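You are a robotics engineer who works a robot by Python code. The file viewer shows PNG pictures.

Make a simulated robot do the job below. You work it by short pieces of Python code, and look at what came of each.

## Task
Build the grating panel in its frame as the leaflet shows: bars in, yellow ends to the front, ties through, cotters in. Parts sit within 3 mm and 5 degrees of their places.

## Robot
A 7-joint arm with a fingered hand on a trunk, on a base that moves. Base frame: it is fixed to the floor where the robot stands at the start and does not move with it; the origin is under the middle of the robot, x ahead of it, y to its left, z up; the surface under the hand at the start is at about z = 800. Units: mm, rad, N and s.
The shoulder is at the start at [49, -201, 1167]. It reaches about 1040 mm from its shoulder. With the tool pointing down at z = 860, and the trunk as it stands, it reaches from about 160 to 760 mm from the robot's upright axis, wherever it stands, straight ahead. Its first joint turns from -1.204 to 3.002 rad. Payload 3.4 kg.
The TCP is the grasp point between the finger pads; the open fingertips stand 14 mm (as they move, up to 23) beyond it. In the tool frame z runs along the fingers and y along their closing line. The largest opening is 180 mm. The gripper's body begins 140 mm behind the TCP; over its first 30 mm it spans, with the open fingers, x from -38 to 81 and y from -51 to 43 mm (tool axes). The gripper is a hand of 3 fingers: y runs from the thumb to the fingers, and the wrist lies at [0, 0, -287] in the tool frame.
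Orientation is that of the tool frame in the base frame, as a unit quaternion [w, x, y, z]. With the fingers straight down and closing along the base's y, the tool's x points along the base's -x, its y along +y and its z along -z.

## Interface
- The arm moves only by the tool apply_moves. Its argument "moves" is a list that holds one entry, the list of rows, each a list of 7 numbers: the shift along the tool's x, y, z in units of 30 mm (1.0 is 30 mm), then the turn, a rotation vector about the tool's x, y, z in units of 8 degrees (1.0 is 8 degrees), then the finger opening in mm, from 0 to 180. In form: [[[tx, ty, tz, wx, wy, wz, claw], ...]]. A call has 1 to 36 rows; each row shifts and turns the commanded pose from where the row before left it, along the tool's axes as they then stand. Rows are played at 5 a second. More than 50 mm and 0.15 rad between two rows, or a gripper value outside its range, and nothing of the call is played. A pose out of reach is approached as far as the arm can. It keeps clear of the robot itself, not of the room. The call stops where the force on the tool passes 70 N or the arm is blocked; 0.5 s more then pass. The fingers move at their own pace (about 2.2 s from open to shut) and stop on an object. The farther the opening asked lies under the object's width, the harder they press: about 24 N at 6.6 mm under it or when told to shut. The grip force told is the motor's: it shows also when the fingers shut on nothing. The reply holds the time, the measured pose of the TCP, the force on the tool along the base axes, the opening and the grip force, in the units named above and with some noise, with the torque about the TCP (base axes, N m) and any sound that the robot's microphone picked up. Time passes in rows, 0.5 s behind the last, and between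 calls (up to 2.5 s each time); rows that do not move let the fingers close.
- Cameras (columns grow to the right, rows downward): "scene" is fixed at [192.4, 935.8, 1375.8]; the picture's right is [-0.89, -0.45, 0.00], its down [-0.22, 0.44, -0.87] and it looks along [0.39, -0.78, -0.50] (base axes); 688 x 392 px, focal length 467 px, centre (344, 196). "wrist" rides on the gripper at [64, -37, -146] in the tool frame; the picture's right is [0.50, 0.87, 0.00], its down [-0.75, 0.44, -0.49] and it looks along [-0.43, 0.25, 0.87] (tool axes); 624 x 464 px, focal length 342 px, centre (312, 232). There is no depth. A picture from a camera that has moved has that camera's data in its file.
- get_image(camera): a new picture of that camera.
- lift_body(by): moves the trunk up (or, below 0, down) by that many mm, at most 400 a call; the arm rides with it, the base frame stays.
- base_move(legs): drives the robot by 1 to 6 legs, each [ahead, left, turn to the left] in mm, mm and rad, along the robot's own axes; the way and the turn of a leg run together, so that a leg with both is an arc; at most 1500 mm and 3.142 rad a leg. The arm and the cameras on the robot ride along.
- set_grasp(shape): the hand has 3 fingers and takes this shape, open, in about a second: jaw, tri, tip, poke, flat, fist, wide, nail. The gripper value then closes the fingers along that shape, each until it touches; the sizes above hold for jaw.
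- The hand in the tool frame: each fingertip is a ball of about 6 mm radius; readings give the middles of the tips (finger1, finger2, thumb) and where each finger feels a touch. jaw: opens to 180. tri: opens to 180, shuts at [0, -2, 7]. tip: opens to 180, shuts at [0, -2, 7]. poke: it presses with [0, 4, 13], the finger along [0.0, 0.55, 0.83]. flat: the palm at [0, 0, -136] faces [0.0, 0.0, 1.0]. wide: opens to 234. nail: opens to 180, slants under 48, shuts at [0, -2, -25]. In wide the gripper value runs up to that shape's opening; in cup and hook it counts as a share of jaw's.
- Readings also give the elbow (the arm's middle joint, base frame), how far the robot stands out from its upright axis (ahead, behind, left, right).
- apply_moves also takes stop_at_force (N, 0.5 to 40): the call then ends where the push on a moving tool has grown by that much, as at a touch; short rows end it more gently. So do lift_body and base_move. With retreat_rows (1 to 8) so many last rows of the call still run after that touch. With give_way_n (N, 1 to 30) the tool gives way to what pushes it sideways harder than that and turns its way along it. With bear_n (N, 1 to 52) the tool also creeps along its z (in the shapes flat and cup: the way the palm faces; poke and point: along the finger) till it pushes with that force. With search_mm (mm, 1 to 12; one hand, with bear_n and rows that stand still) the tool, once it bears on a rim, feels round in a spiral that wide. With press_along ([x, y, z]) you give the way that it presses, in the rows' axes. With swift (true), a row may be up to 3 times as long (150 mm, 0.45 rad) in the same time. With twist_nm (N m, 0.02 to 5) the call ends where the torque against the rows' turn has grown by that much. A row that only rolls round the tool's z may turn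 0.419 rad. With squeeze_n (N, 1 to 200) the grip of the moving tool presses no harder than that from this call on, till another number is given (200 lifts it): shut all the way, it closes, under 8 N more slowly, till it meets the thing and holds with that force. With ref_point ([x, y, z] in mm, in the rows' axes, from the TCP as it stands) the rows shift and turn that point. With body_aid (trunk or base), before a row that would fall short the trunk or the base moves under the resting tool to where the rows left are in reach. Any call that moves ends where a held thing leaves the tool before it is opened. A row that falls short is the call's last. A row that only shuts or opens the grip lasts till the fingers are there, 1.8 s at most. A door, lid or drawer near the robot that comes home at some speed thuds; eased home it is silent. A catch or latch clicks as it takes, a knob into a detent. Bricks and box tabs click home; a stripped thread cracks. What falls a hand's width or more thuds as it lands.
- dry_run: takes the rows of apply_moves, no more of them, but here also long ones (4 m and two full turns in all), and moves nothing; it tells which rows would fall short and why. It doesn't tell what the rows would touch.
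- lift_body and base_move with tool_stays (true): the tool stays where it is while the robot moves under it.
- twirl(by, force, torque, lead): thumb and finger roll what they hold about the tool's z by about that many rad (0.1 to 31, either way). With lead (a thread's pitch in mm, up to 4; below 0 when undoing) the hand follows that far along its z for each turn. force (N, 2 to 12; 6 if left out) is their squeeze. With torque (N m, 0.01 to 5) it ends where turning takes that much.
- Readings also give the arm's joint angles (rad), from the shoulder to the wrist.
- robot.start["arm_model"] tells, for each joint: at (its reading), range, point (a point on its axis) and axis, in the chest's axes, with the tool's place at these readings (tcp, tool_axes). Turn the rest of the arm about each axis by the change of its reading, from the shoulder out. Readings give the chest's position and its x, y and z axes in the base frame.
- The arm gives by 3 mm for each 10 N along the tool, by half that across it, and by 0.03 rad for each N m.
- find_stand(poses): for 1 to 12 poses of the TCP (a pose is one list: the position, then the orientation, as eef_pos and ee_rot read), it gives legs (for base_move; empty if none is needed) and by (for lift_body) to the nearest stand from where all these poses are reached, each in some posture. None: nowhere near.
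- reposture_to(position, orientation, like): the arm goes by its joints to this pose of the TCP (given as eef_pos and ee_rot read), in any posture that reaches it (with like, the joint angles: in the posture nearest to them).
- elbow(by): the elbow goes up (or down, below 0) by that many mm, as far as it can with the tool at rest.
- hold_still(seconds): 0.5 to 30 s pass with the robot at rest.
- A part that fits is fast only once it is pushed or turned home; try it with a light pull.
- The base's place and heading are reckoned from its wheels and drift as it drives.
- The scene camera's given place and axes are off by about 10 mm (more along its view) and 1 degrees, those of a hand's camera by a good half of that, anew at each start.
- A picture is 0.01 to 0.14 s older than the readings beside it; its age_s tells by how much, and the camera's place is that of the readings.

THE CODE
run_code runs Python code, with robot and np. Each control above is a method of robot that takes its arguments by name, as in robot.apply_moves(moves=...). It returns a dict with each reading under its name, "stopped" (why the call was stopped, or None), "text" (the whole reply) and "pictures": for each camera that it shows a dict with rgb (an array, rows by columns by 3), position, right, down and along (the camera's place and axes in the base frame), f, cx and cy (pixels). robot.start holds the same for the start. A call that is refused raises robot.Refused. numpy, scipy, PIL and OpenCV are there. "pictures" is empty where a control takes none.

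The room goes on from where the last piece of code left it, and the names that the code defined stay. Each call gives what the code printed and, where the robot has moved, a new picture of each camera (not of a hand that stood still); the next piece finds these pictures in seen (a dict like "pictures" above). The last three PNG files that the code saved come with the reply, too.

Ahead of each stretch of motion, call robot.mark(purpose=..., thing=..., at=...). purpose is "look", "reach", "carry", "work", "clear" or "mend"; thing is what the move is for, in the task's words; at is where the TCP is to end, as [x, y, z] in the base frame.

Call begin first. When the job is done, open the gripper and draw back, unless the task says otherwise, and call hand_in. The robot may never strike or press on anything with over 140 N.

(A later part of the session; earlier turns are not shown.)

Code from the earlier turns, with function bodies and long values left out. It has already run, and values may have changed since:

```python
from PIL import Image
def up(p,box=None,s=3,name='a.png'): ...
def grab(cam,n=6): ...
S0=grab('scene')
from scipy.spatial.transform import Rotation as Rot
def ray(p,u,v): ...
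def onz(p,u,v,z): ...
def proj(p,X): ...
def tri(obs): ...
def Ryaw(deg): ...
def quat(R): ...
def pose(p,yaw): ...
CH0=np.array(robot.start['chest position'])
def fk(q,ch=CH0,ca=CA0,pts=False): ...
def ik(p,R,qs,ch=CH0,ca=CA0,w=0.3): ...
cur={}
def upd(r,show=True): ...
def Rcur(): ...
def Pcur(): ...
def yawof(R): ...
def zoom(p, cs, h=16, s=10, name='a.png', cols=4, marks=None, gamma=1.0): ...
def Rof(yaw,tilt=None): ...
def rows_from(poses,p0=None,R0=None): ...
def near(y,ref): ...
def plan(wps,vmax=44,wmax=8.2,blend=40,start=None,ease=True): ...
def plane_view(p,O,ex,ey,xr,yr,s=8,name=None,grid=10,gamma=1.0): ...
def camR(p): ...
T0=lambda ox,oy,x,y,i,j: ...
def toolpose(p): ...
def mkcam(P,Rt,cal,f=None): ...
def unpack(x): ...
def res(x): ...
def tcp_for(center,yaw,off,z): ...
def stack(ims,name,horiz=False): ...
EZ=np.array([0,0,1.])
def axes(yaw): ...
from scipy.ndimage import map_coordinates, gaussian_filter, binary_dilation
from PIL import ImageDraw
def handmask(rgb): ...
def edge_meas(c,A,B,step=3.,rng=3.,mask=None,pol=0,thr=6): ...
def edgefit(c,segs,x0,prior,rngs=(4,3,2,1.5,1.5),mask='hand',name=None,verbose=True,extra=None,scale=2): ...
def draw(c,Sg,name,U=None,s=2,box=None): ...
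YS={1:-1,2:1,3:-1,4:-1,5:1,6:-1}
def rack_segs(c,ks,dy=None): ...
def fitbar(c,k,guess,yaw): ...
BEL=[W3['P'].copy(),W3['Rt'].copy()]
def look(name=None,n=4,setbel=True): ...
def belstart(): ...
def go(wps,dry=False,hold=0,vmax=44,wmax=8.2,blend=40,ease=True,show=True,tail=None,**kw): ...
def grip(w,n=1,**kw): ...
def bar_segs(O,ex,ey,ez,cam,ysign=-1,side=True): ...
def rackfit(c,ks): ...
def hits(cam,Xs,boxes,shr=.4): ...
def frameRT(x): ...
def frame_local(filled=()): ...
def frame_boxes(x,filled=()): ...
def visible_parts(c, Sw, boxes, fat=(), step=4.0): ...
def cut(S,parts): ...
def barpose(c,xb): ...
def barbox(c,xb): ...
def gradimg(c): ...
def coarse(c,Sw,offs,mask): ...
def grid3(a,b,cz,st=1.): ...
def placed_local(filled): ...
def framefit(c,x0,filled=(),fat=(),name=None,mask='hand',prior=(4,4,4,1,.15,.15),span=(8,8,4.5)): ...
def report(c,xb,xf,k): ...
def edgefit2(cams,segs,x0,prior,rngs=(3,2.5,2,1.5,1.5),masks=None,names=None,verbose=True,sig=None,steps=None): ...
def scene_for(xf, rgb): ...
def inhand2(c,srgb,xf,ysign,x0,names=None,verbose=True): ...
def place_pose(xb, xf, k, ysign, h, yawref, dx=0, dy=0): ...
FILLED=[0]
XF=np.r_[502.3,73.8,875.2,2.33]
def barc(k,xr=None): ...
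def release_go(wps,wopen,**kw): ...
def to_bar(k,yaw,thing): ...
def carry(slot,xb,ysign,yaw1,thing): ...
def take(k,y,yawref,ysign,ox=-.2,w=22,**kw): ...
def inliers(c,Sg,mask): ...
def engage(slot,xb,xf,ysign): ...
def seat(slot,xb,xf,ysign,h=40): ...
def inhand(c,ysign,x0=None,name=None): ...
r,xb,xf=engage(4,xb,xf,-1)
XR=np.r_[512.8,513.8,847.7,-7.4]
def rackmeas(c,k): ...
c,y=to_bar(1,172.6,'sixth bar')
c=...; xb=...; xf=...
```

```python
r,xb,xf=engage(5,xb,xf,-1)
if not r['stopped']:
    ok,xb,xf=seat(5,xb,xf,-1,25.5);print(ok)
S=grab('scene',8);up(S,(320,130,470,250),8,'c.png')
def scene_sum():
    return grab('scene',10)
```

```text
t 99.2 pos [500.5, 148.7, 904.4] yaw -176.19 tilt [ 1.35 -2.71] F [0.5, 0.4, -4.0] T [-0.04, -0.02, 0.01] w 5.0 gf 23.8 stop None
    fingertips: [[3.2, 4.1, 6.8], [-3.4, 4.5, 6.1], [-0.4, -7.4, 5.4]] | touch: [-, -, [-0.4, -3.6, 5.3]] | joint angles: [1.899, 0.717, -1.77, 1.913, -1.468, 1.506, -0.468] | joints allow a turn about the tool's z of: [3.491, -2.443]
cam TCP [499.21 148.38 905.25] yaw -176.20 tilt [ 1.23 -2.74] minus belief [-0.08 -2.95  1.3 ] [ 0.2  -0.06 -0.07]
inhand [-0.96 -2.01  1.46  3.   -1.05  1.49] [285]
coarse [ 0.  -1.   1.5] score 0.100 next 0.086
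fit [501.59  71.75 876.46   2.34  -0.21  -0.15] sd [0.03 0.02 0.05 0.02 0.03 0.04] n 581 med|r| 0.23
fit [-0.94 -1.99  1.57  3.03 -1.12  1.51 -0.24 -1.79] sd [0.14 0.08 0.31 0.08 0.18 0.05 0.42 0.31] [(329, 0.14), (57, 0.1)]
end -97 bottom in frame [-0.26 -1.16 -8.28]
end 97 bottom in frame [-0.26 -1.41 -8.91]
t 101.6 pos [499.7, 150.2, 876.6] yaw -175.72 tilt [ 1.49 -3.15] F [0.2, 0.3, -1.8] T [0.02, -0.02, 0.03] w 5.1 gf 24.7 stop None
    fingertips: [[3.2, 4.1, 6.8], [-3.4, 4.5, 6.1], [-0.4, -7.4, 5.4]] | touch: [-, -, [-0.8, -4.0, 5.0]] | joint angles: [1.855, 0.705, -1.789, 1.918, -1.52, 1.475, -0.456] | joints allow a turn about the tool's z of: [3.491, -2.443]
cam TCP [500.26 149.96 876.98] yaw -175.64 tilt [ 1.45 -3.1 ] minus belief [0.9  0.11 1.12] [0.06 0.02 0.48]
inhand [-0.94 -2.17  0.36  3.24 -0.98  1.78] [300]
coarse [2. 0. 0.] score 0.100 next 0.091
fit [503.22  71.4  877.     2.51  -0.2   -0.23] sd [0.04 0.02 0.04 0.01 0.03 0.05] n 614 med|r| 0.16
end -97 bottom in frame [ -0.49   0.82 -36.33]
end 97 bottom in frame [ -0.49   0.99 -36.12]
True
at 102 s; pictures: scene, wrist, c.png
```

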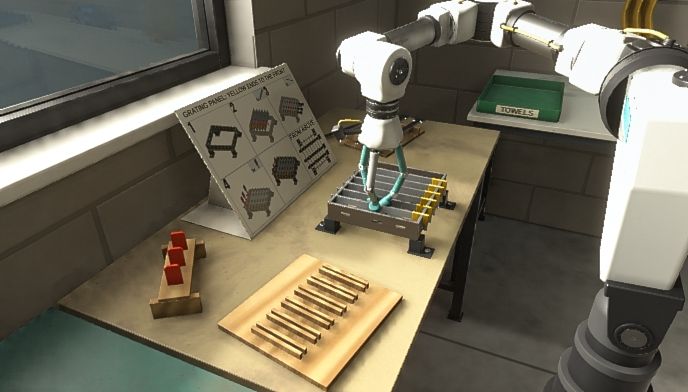

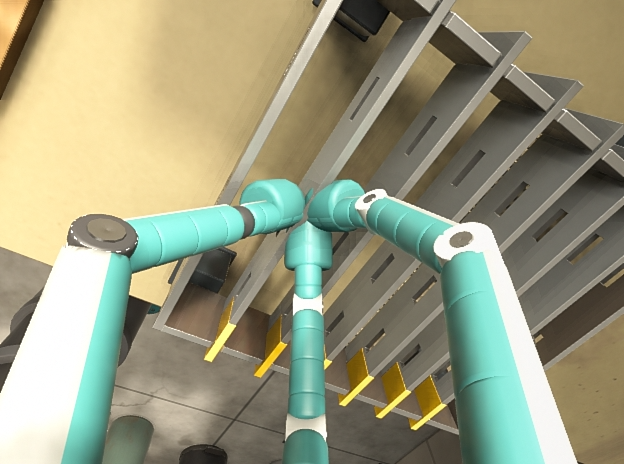

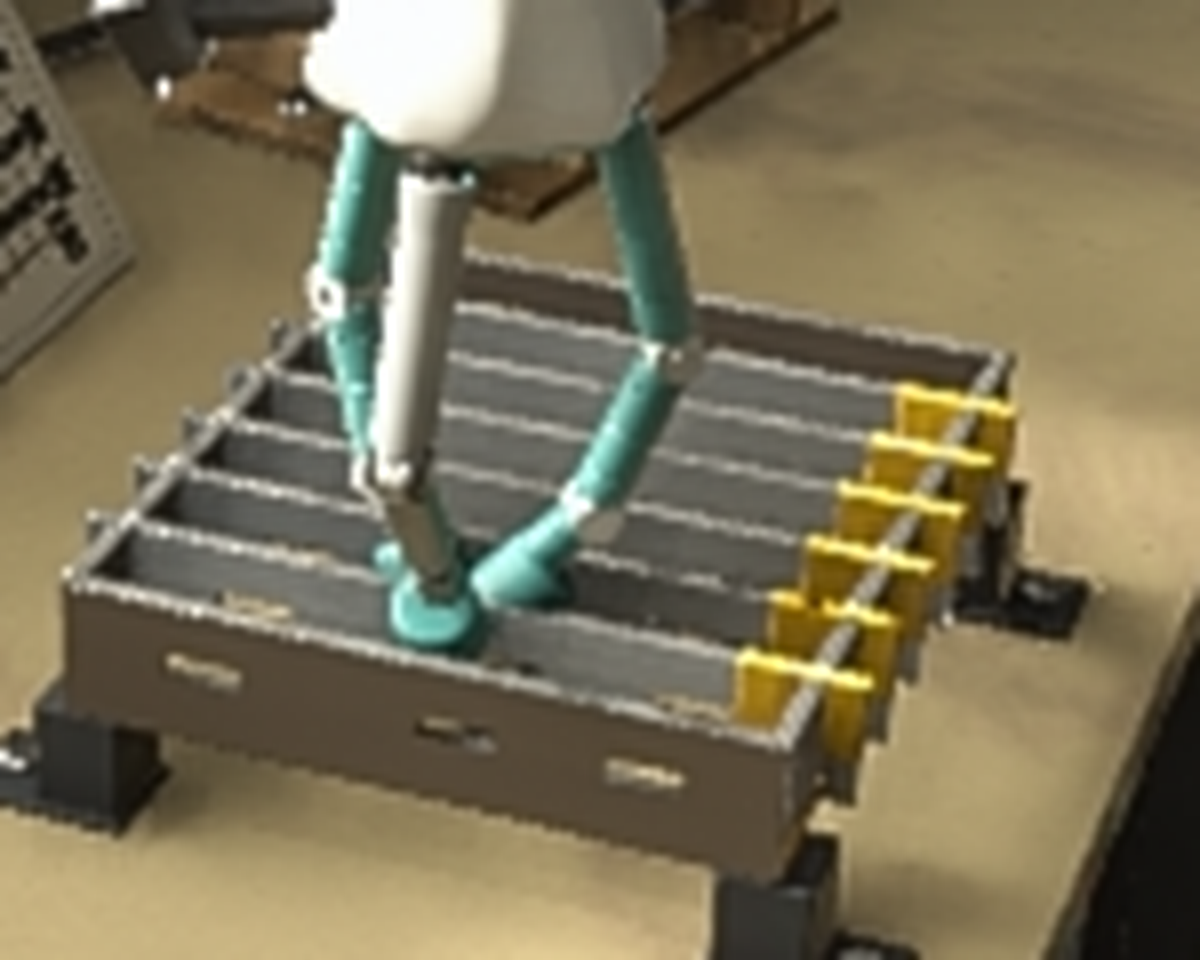

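```python
FILLED.append(5)
SC=scene_for(XF,S0['rgb'])
for n,(u,v,z) in dict(t1tip=(625,487,835),t1head=(1085,195,835),t2tip=(462,436,835),t2head=(930,155,835),t3a=(150,365,803),t3b=(630,197,803),rk1=(765,575,800),rk2=(1148,318,800),rk3=(298,440,800),leaf=(268,625,800)).items():
    print(n,onz(SC,310+u/10,100+v/10,z))
print('legs',onz(SC,456,320,0),onz(SC,482,220,0),'edge',onz(SC,403,383,800),onz(SC,500,133,800))
up(S,(310,100,440,170),10,'a.png');up(S0,(400,120,600,392),4,'b.png')
P_=[pose((640,-325,840),82),pose((698,-337,840),82),pose((830,-370,808),72),pose((830,-370,880),72),pose((455,-270,865),92),pose((447,-140,865),92),pose((570,-140,865),92)]
print(robot.find_stand(poses=P_)['text'],cur['robot x, y, heading'])
for b in [(60,-60),(90,-100),(110,-140)]:
    ch=CH0+[b[0],b[1],0];print(b)
    for P in P_:
        R=Rot.from_quat([*P[4:],P[3]]).as_matrix();q,e=ik(np.array(P[:3]),R,np.array([1.7,.5,-1.6,1.6,-1.5,1.55,1.]),ch);print(P[:3],q,round(e,1))
```

```text
t1tip [ 658.98 -191.67  835.  ]
t1head [ 617.04 -478.84  835.  ]
t2tip [ 716.31 -204.08  835.  ]
t2head [ 676.18 -492.07  835.  ]
t3a [ 861.3  -278.95  803.  ]
t3b [ 784.04 -489.21  803.  ]
rk1 [ 627.46 -225.03  800.  ]
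rk2 [ 589.1  -469.25  800.  ]
rk3 [ 794.68 -252.44  800.  ]
leaf [ 742.28 -129.49  800.  ]
legs [ 398.45 -514.49    0.  ] [  464.93 -1326.04     0.  ] edge [313.13 495.4  800.  ] [ 364.38 -570.45  800.  ]
legs: [[150.0, -300.0, 0.0]]
by: 0.0 [27.2, 257.9, -0.009]
(60, -60)
[640.0, -325.0, 840.0] [ 1.65  0.93 -1.65  1.52 -1.58  1.48  0.73] 0.0
[698.0, -337.0, 840.0] [ 1.64  0.82 -1.64  1.27 -1.56  1.48  0.59] 0.0
[830.0, -370.0, 808.0] [ 1.58  0.39 -1.63  0.32 -1.51  1.46  0.24] 0.0
[830.0, -370.0, 880.0] [ 1.68  0.42 -1.63  0.38 -1.52  1.56  0.27] 0.0
[455.0, -270.0, 865.0] [ 1.69  1.12 -1.64  2.16 -1.59  1.53  1.01] 0.0
[447.0, -140.0, 865.0] [ 1.68  0.73 -1.63  2.12 -1.59  1.52  1.35] 0.0
[570.0, -140.0, 865.0] [ 1.68  0.65 -1.63  1.74 -1.57  1.52  1.05] 0.0
(90, -100)
[640.0, -325.0, 840.0] [ 1.65  0.91 -1.65  1.64 -1.59  1.48  0.87] 0.0
[698.0, -337.0, 840.0] [ 1.65  0.83 -1.65  1.42 -1.57  1.48  0.73] 0.0
[830.0, -370.0, 808.0] [ 1.59  0.52 -1.64  0.69 -1.53  1.45  0.48] 0.0
[830.0, -370.0, 880.0] [ 1.69  0.53 -1.63  0.72 -1.52  1.55  0.5 ] 0.0
[455.0, -270.0, 865.0] [ 1.68  1.03 -1.64  2.25 -1.59  1.53  1.18] 0.0
[447.0, -140.0, 865.0] [ 1.68  0.61 -1.63  2.16 -1.59  1.52  1.51] 0.0
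[570.0, -140.0, 865.0] [ 1.68  0.58 -1.63  1.79 -1.57  1.52  1.18] 0.0
(110, -140)
[640.0, -325.0, 840.0] [ 1.65  0.87 -1.65  1.72 -1.59  1.48  0.99] 0.0
[698.0, -337.0, 840.0] [ 1.65  0.79 -1.65  1.5  -1.58  1.48  0.85] 0.0
[830.0, -370.0, 808.0] [ 1.59  0.54 -1.64  0.85 -1.55  1.45  0.63] 0.0
[830.0, -370.0, 880.0] [ 1.69  0.55 -1.63  0.87 -1.53  1.55  0.64] 0.0
[455.0, -270.0, 865.0] [ 1.68  0.91 -1.63  2.29 -1.6   1.53  1.34] 0.0
[447.0, -140.0, 865.0] [ 1.68  0.48 -1.62  2.15 -1.59  1.52  1.63] 0.0
[570.0, -140.0, 865.0] [ 1.68  0.48 -1.63  1.8  -1.57  1.52  1.28] 0.0
at 102 s; pictures: scene, wrist, a.png, b.png
```

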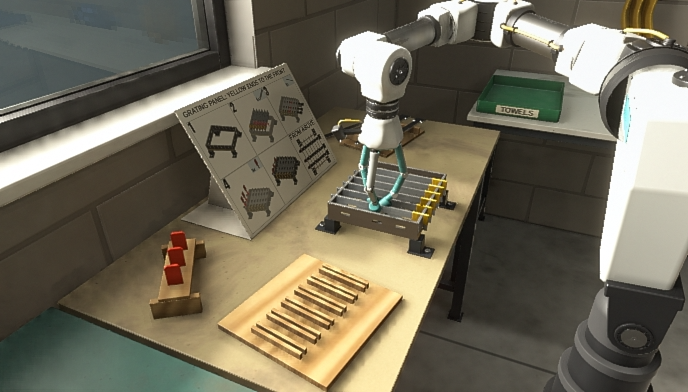

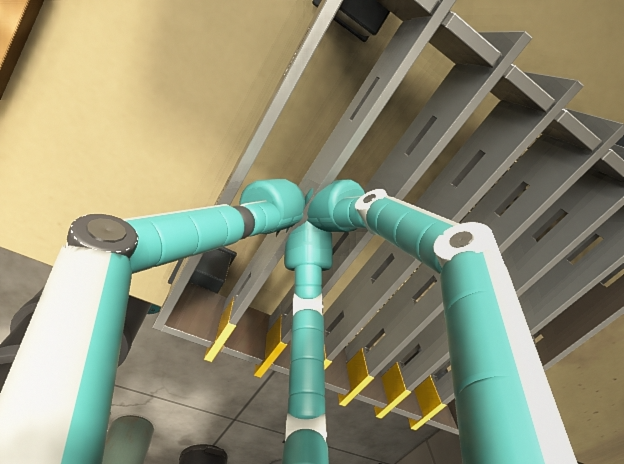

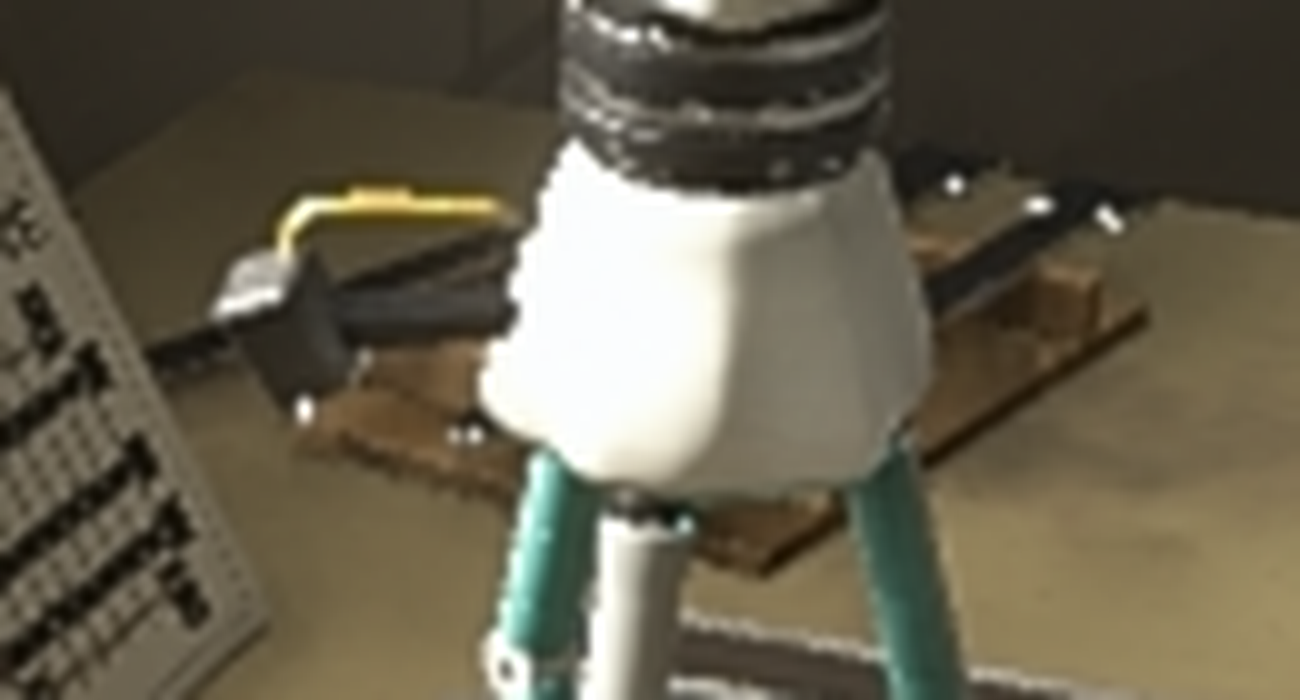

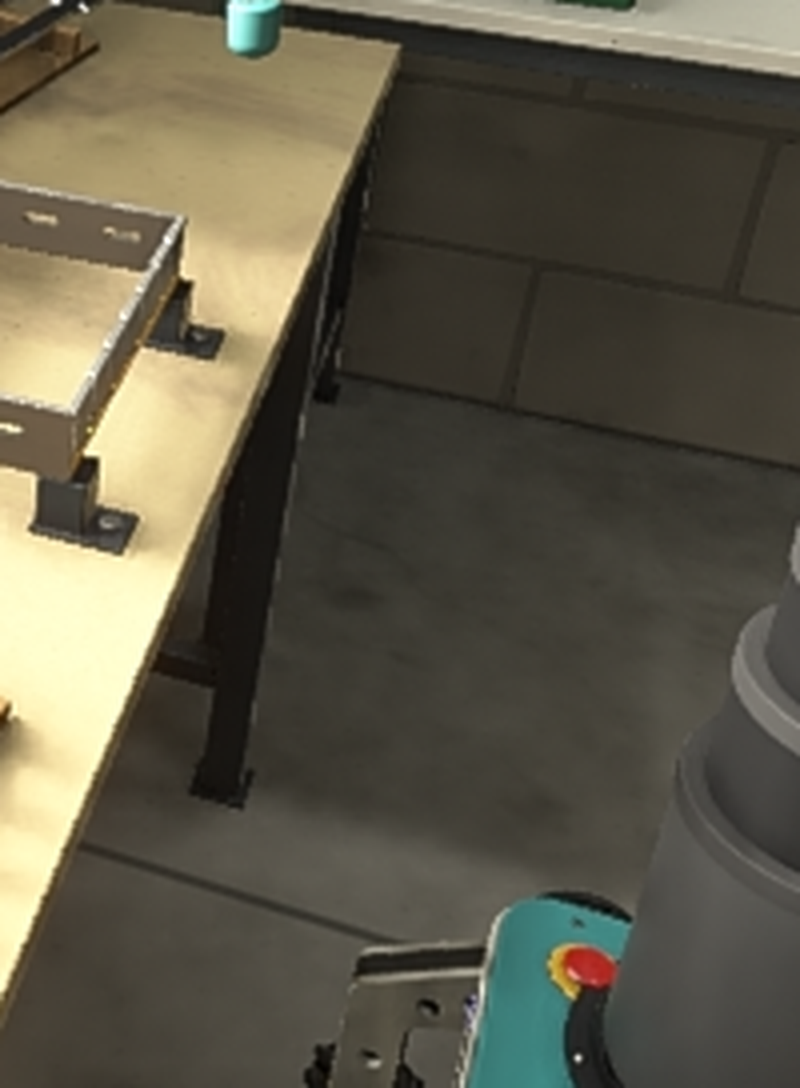

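```python
p=BEL[0].copy();st=belstart()
robot.mark(purpose='clear',thing='sixth bar',at=[567,-72,1010])
r=release_go([((p[0],p[1],935),st[3],20,st[5:]),((567,-72,1010),82,40)],16,blend=30)
Wp=look('pre')
robot.mark(purpose='reach',thing='first tie',at=[650,-420,1010])
r=upd(robot.base_move(legs=[[86,-347,0]]));print(cur['robot x, y, heading'])
BEL[0]=Pcur();BEL[1]=Rcur()
T1=look('T1',6);up(T1,None,2,'a.png');up(Wp,None,2,'b.png')
```

```text
t 106.1 pos [564.4, -72.7, 1008.2] yaw 81.97 tilt [-0.25 -0.06] F [0.0, -0.4, -0.1] T [-0.04, 0.0, 0.0] w 39.2 gf 0.1 stop None
    fingertips: [[22.6, 12.3, 6.1], [-23.9, 12.6, 7.0], [0.1, -25.9, 7.6]] | joint angles: [2.046, 1.079, -1.761, 1.597, -1.395, 1.716, 0.648] | joints allow a turn about the tool's z of: [2.269, -3.665]
cam TCP [ 565.97  -71.92 1008.37] yaw 81.93 tilt [-0.12 -0.07] minus belief [-1.03  0.08 -1.63] [-0.07  0.12 -0.07]
t 108.6 pos [652.9, -419.1, 1008.1] yaw 82.13 tilt [-0.11 -0.4 ] F [0.2, 0.6, -0.1] T [-0.03, 0.0, 0.01] w 39.2 gf 0.0 stop None
    fingertips: [[22.6, 12.3, 6.1], [-23.9, 12.6, 7.0], [0.1, -25.9, 7.6]] | joint angles: [2.047, 1.07, -1.761, 1.6, -1.395, 1.717, 0.658]
[117.6, -95.3, -0.009]
cam TCP [ 652.63 -418.24 1010.26] yaw 82.10 tilt [-0.09 -0.32] minus belief [-0.27  0.86  2.16] [ 0.08 -0.02 -0.03]
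at 109 s; pictures: scene, wrist, a.png, b.png
```

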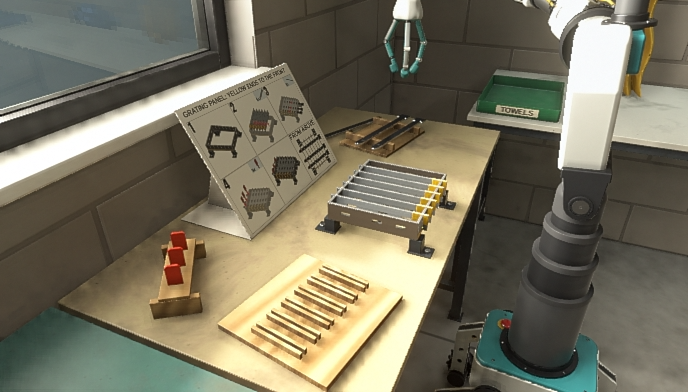

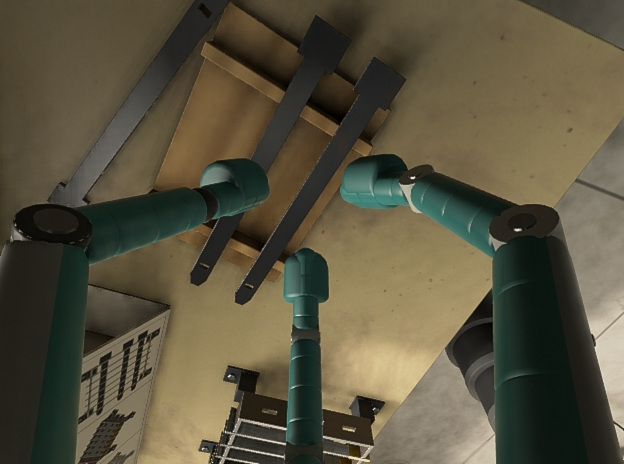

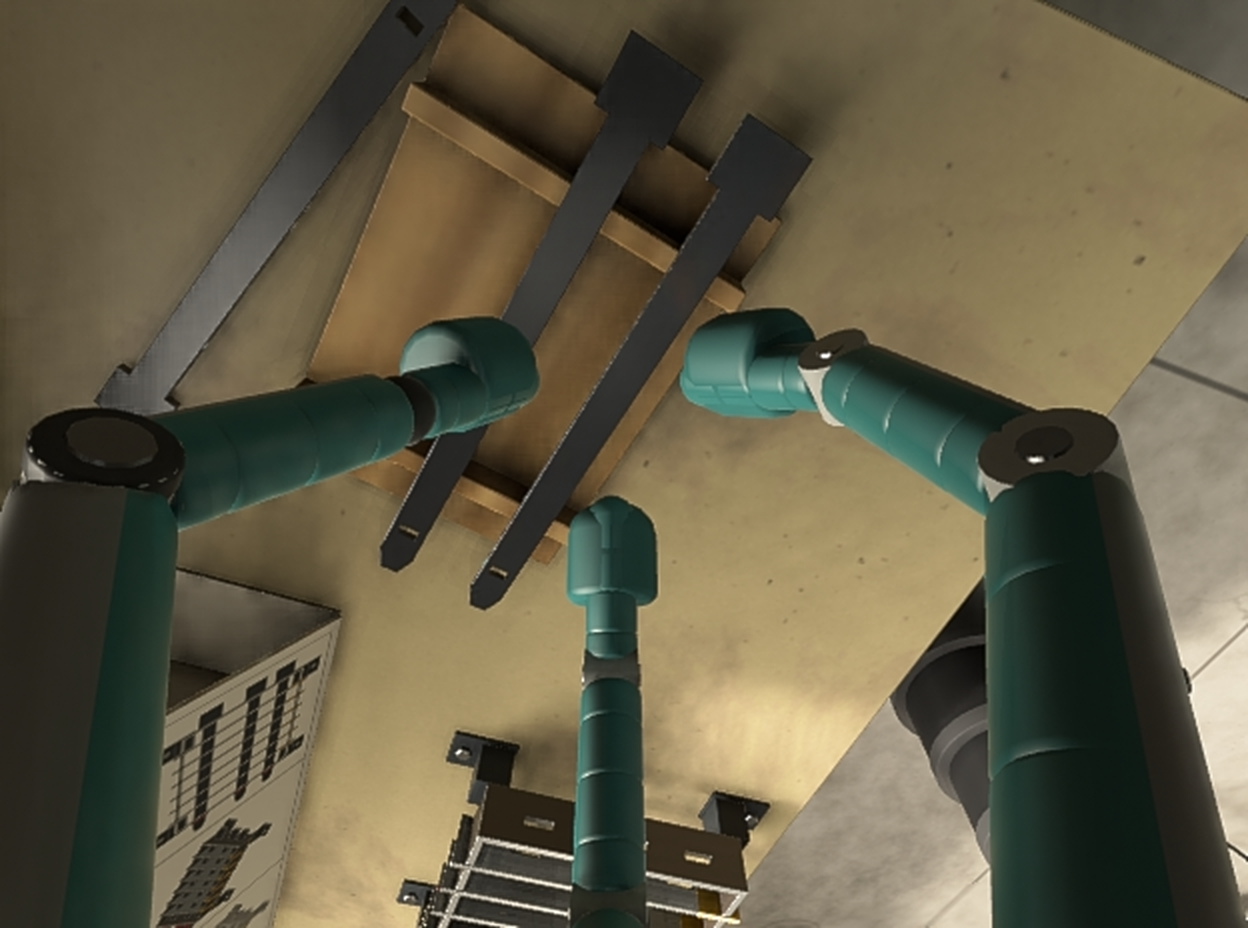

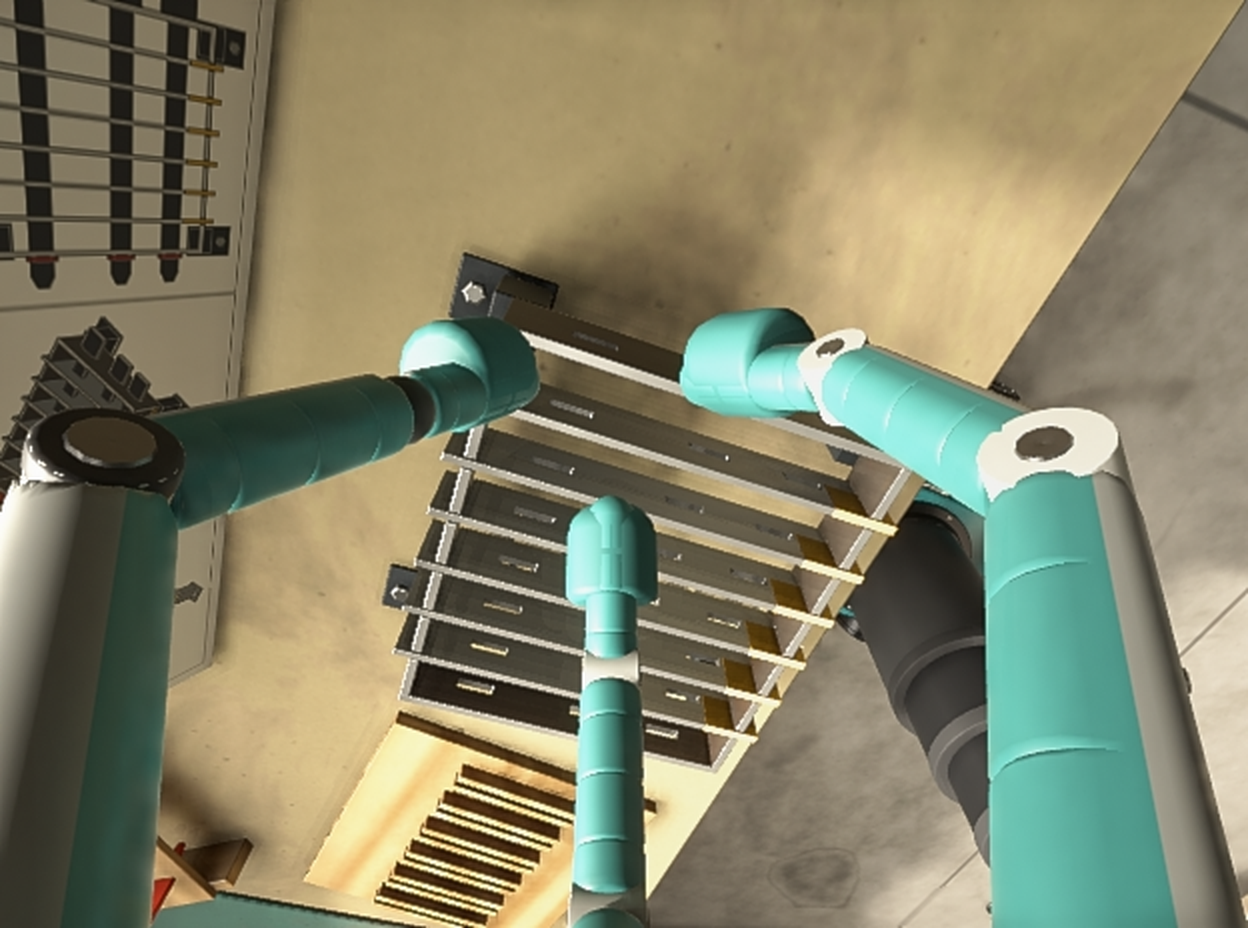

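```python
def handmask(rgb):
    f=rgb.astype(float);teal=(f[...,1]>f[...,0]*1.18+4)&(f[...,2]>f[...,0]*1.1)
    m=Image.new('L',(624,464),0);d=ImageDraw.Draw(m)
    w=cur['gripper_width'];k=max(0,w-12)/28.   # widen with the opening
    d.polygon([(0,464),(0,330-90*min(k,1)),(45-35*k,235),(55-42*k,205),(100,200),(215-20*k,186),(245-30*k,195),(245-30*k,224),(130-38*k,272),(108-28*k,464)],fill=1)
    d.polygon([(470+22*k,464),(455+33*k,260),(375+33*k,210),(365+33*k,180),(385+33*k,163),(405+33*k,165),(490+40*k,203),(520+42*k,210),(590+40*k,464)],fill=1)
    d.rectangle([283,295,328,464],fill=1)
    return binary_dilation(teal|(np.array(m)>0),iterations=3)
xfp=framefit(Wp,XF,FILLED);xf1=framefit(T1,XF,FILLED,span=(12,12,4.5),name='c.png',prior=(4,4,2,1,.15,.15))
SC=scene_for(xf1,grab('scene',8)['rgb'])
for n,a,b in [('t1tip',(478,607),(625,489)),('t2tip',(390,569),(462,438)),('t1headR',(812,158),(1130,190)),('rk1',(553,563),(765,570))]:
    print(n,tri([(T1,a[0]/2,a[1]/2),(SC,310+b[0]/10,100+b[1]/10)]))
plane_view(T1,(0,0,836),(0,1,0),(1,0,0),(-520,-160),(580,900),4,'a.png',gamma=.6)
plane_view(T1,(0,0,804),(0,1,0),(1,0,0),(-560,-200),(740,920),4,'b.png',gamma=.6)
```

```text
coarse [-1.  -1.  -1.5] score 0.112 next 0.108
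fit [501.37  72.91 874.71   2.35  -0.04   0.1 ] sd [0.07 0.09 0.14 0.04 0.04 0.07] n 352 med|r| 0.15
coarse [-3. -2.  0.] score 0.120 next 0.120
fit [499.51  70.67 875.28   2.04  -0.01  -0.  ] sd [0.41 0.78 0.59 0.19 0.14 0.12] n 117 med|r| 0.19
t1tip (array([ 655.44, -197.67,  833.46]), [np.float64(0.2), np.float64(0.1)])
t2tip (array([ 711.29, -207.43,  834.76]), [np.float64(0.4), np.float64(0.2)])
t1headR (array([ 595.84, -491.28,  837.15]), [np.float64(3.6), np.float64(1.0)])
rk1 (array([ 620.08, -223.64,  804.29]), [np.float64(0.9), np.float64(0.4)])
at 109 s; pictures: c.png, a.png, b.png
```

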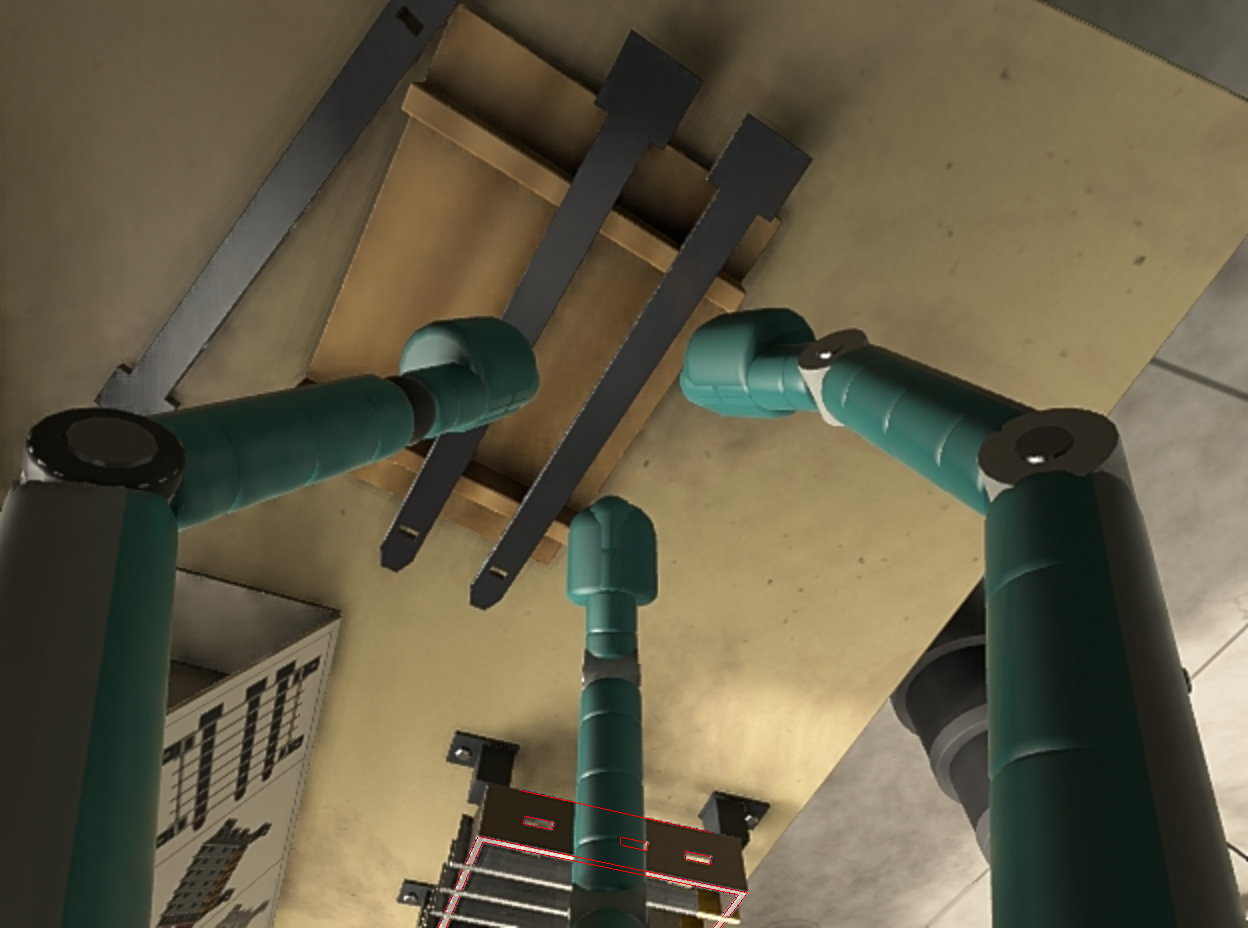

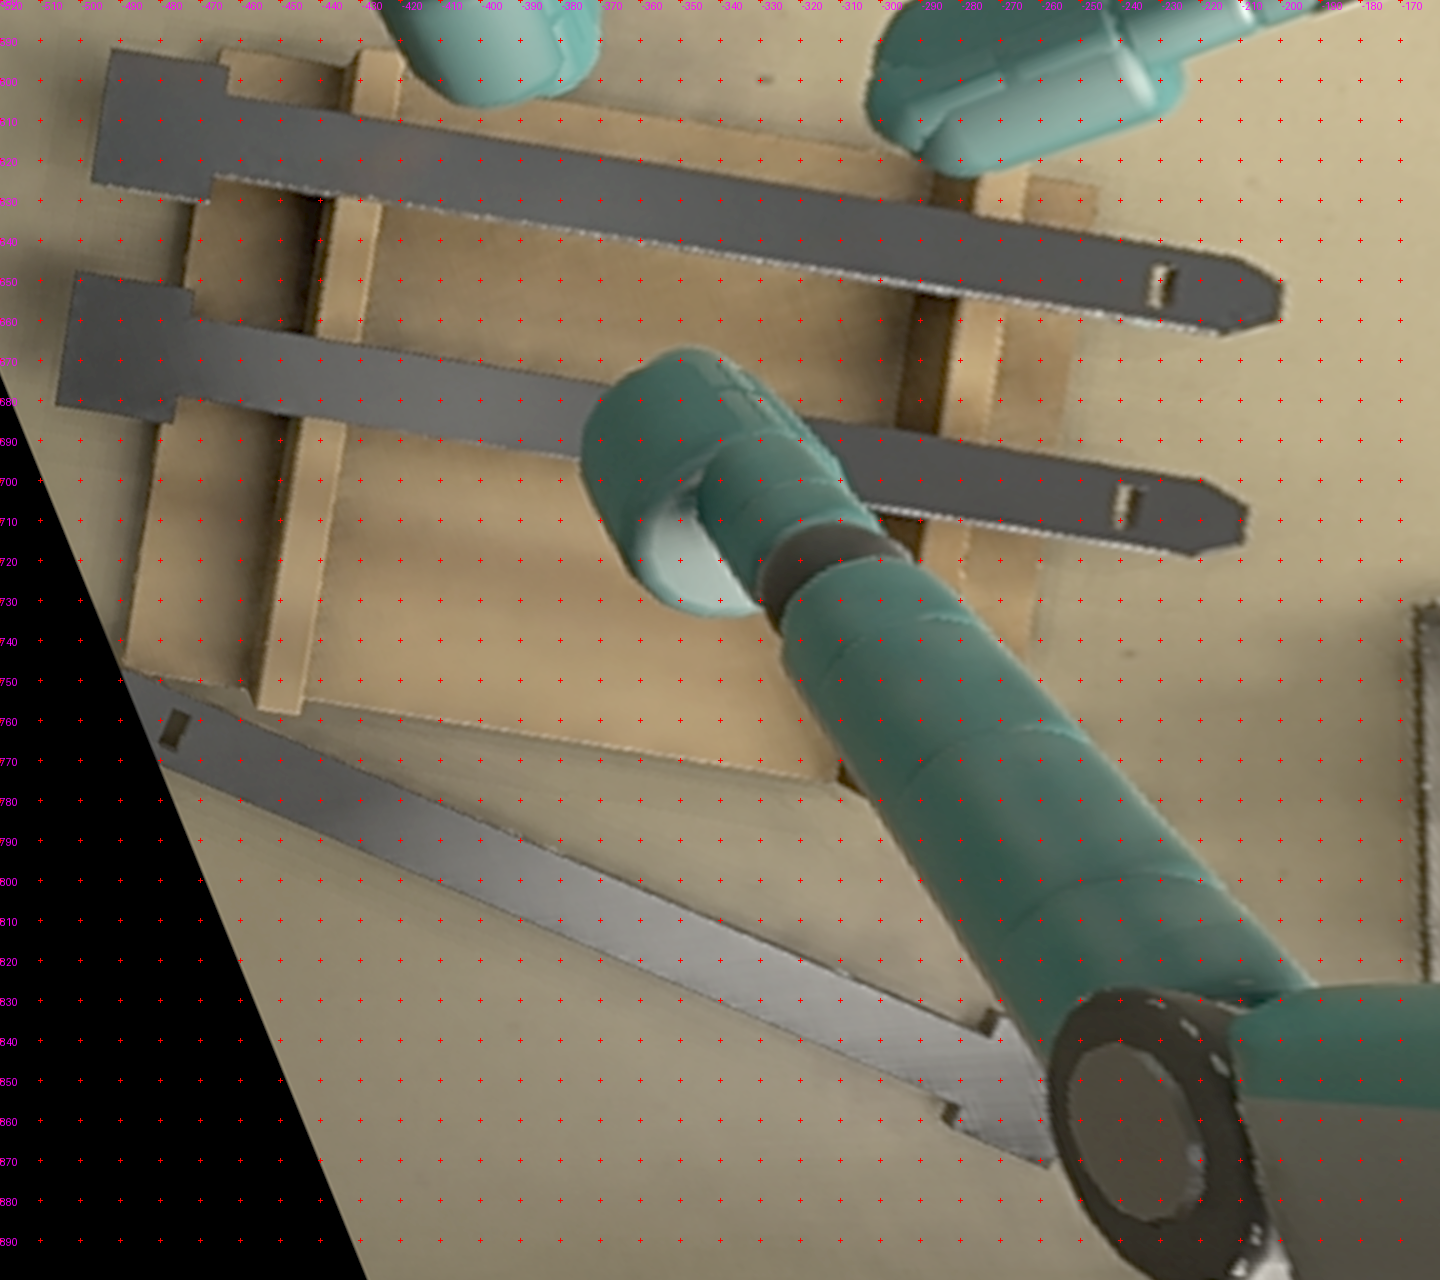

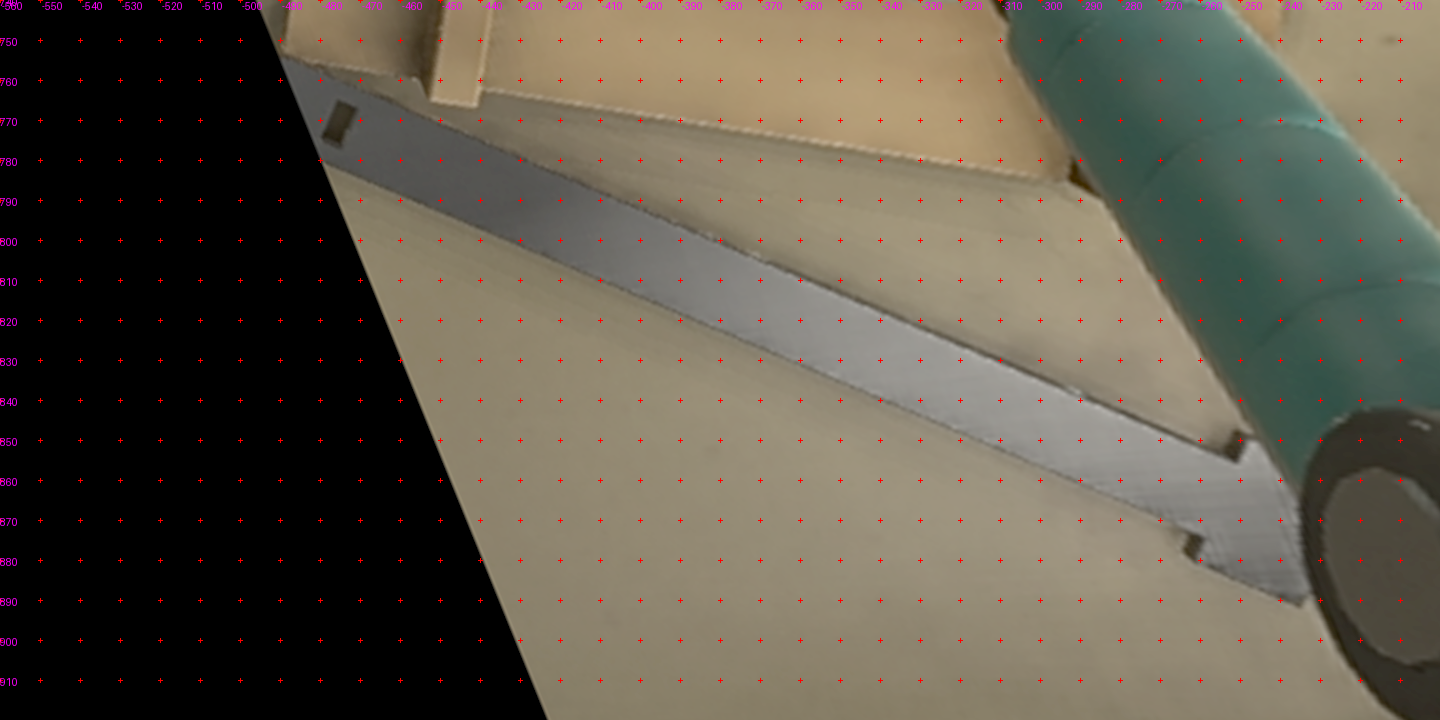

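```python
# tie frame: origin on the top face at the shoulder, x toward the tip, z up
TD=dict(L=269.,w=19.5,hw=34.,hl=30.,tl=14.,tw=9.,s0=236.5,s1=242.,sw=10.5,t=4.)
def tie_local(D,cam=None):
    L,w,hw,hl,tl,tw,s0,s1,sw,t=[D[k] for k in 'L w hw hl tl tw s0 s1 sw t'.split()]
    poly=[(-hl,-hw/2),(0,-hw/2),(0,-w/2),(L-tl,-w/2),(L,-tw/2),(L,tw/2),(L-tl,w/2),(0,w/2),(0,hw/2),(-hl,hw/2)]
    hole=[(s0,-sw/2),(s0,sw/2),(s1,sw/2),(s1,-sw/2)]
    S=[]
    for P in (poly,hole):
        for i in range(len(P)):
            a=np.array(P[i],float);b=np.array(P[(i+1)%len(P)],float);d=(b-a)/np.linalg.norm(b-a);n=np.array([d[1],-d[0]])
            z=0
            if cam is not None and (cam[:2]-a)@n>0: z=-t   # side face seen: the outline is its lower edge
            S.append((np.r_[a+.7*d,z],np.r_[b-.7*d,z]))
    return np.array(S)
def tieRT(x):
    R=Rot.from_euler('z',x[3],degrees=True).as_matrix()
    if len(x)>4: R=R@Rot.from_euler('yx',[x[4],x[5]],degrees=True).as_matrix()
    return np.array(x[:3],float),R
def tie_segs(O,R,c,D=None): return O+tie_local(TD if D is None else D,R.T@(c['position']-O))@R.T
def bright(c,g=.6):
    d={k:v for k,v in c.items() if k not in('fl','gr')};d['rgb']=(255*(c['rgb']/255.)**g).astype(np.uint8);return d
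T1b=bright(T1);M1=handmask(T1['rgb'])
keys='L w hw hl tl tw s0 s1 sw'.split()
def f(x):
    D=dict(TD);D.update(zip(keys,x[6:]))
    return np.r_[tie_segs(*tieRT([x[0],x[1],835,x[2]]),T1,D),tie_segs(*tieRT([x[3],x[4],835,x[5]]),T1,D)]
x=edgefit(T1b,f,np.r_[613.5,-465,81.3,669,-474,81.3,[TD[k] for k in keys]],[3,3,1]*2+[3,1,1,1,2,1,2,2,1],mask=M1,name='a.png')
TD.update(zip(keys,x[6:]));TIE={1:np.r_[x[0],x[1],835,x[2]],2:np.r_[x[3],x[4],835,x[5]]};print(TD)
TIE[3]=edgefit(T1b,lambda x:tie_segs(*tieRT(x),T1),[863.5,-254.5,804,246.8],[3,3,2,1],mask=M1,rngs=(5,4,3,2,1.5),name='b.png')
XF=np.r_[xf1[:3],2.2]
GX=87.
O,R=tieRT(TIE[1]);t=tcp_for(O+GX*R[:,0],TIE[1][3],(0,-4.5),885);print(t)
robot.mark(purpose='reach',thing='first tie',at=[float(t[0]),float(t[1]),840])
r=go([(t,TIE[1][3],42)])
T2=look('T2',6);up(bright(T2),None,2,'c.png')
```

```text
fit [ 612.75 -464.85   81.    669.22 -473.8    81.05  269.76   18.93   34.08   30.49   13.2     9.09  236.64  242.58    9.96] sd [0.07 0.18 0.03 0.08 0.17 0.03 0.42 0.08 0.14 0.18 1.2  0.75 0.4  0.4  0.57] n 370 med|r| 0.20
{'L': np.float64(269.76364665437126), 'w': np.float64(18.932259955605744), 'hw': np.float64(34.08384484911516), 'hl': np.float64(30.491875506527556), 'tl': np.float64(13.196093217331528), 'tw': np.float64(9.092295509210718), 's0': np.float64(236.64444531441373), 's1': np.float64(242.57984389972466), 'sw': np.float64(9.959746071980927), 't': 4.0}
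fit [ 865.52 -254.71  802.94  247.1 ] sd [0.22 0.18 0.65 0.04] n 160 med|r| 0.31
[ 621.9  -378.21  885.  ]
t 110.5 pos [622.4, -383.0, 881.7] yaw 81.08 tilt [ 0.24 -0.1 ] F [-0.5, 0.4, 0.8] T [0.01, -0.02, -0.02] w 41.2 gf 0.0 stop None
    fingertips: [[23.8, 14.1, 7.3], [-23.9, 12.6, 7.0], [0.4, -26.8, 7.3]] | joint angles: [1.841, 1.101, -1.81, 1.787, -1.517, 1.478, 0.827] | joints allow a turn about the tool's z of: [2.094, -3.665]
cam TCP [ 622.21 -382.27  883.35] yaw 81.10 tilt [ 0.22 -0.13] minus belief [ 0.31 -4.06 -1.65] [-0.13 -0.21  0.1 ]
at 111 s; pictures: scene, wrist, a.png, b.png, c.png
```

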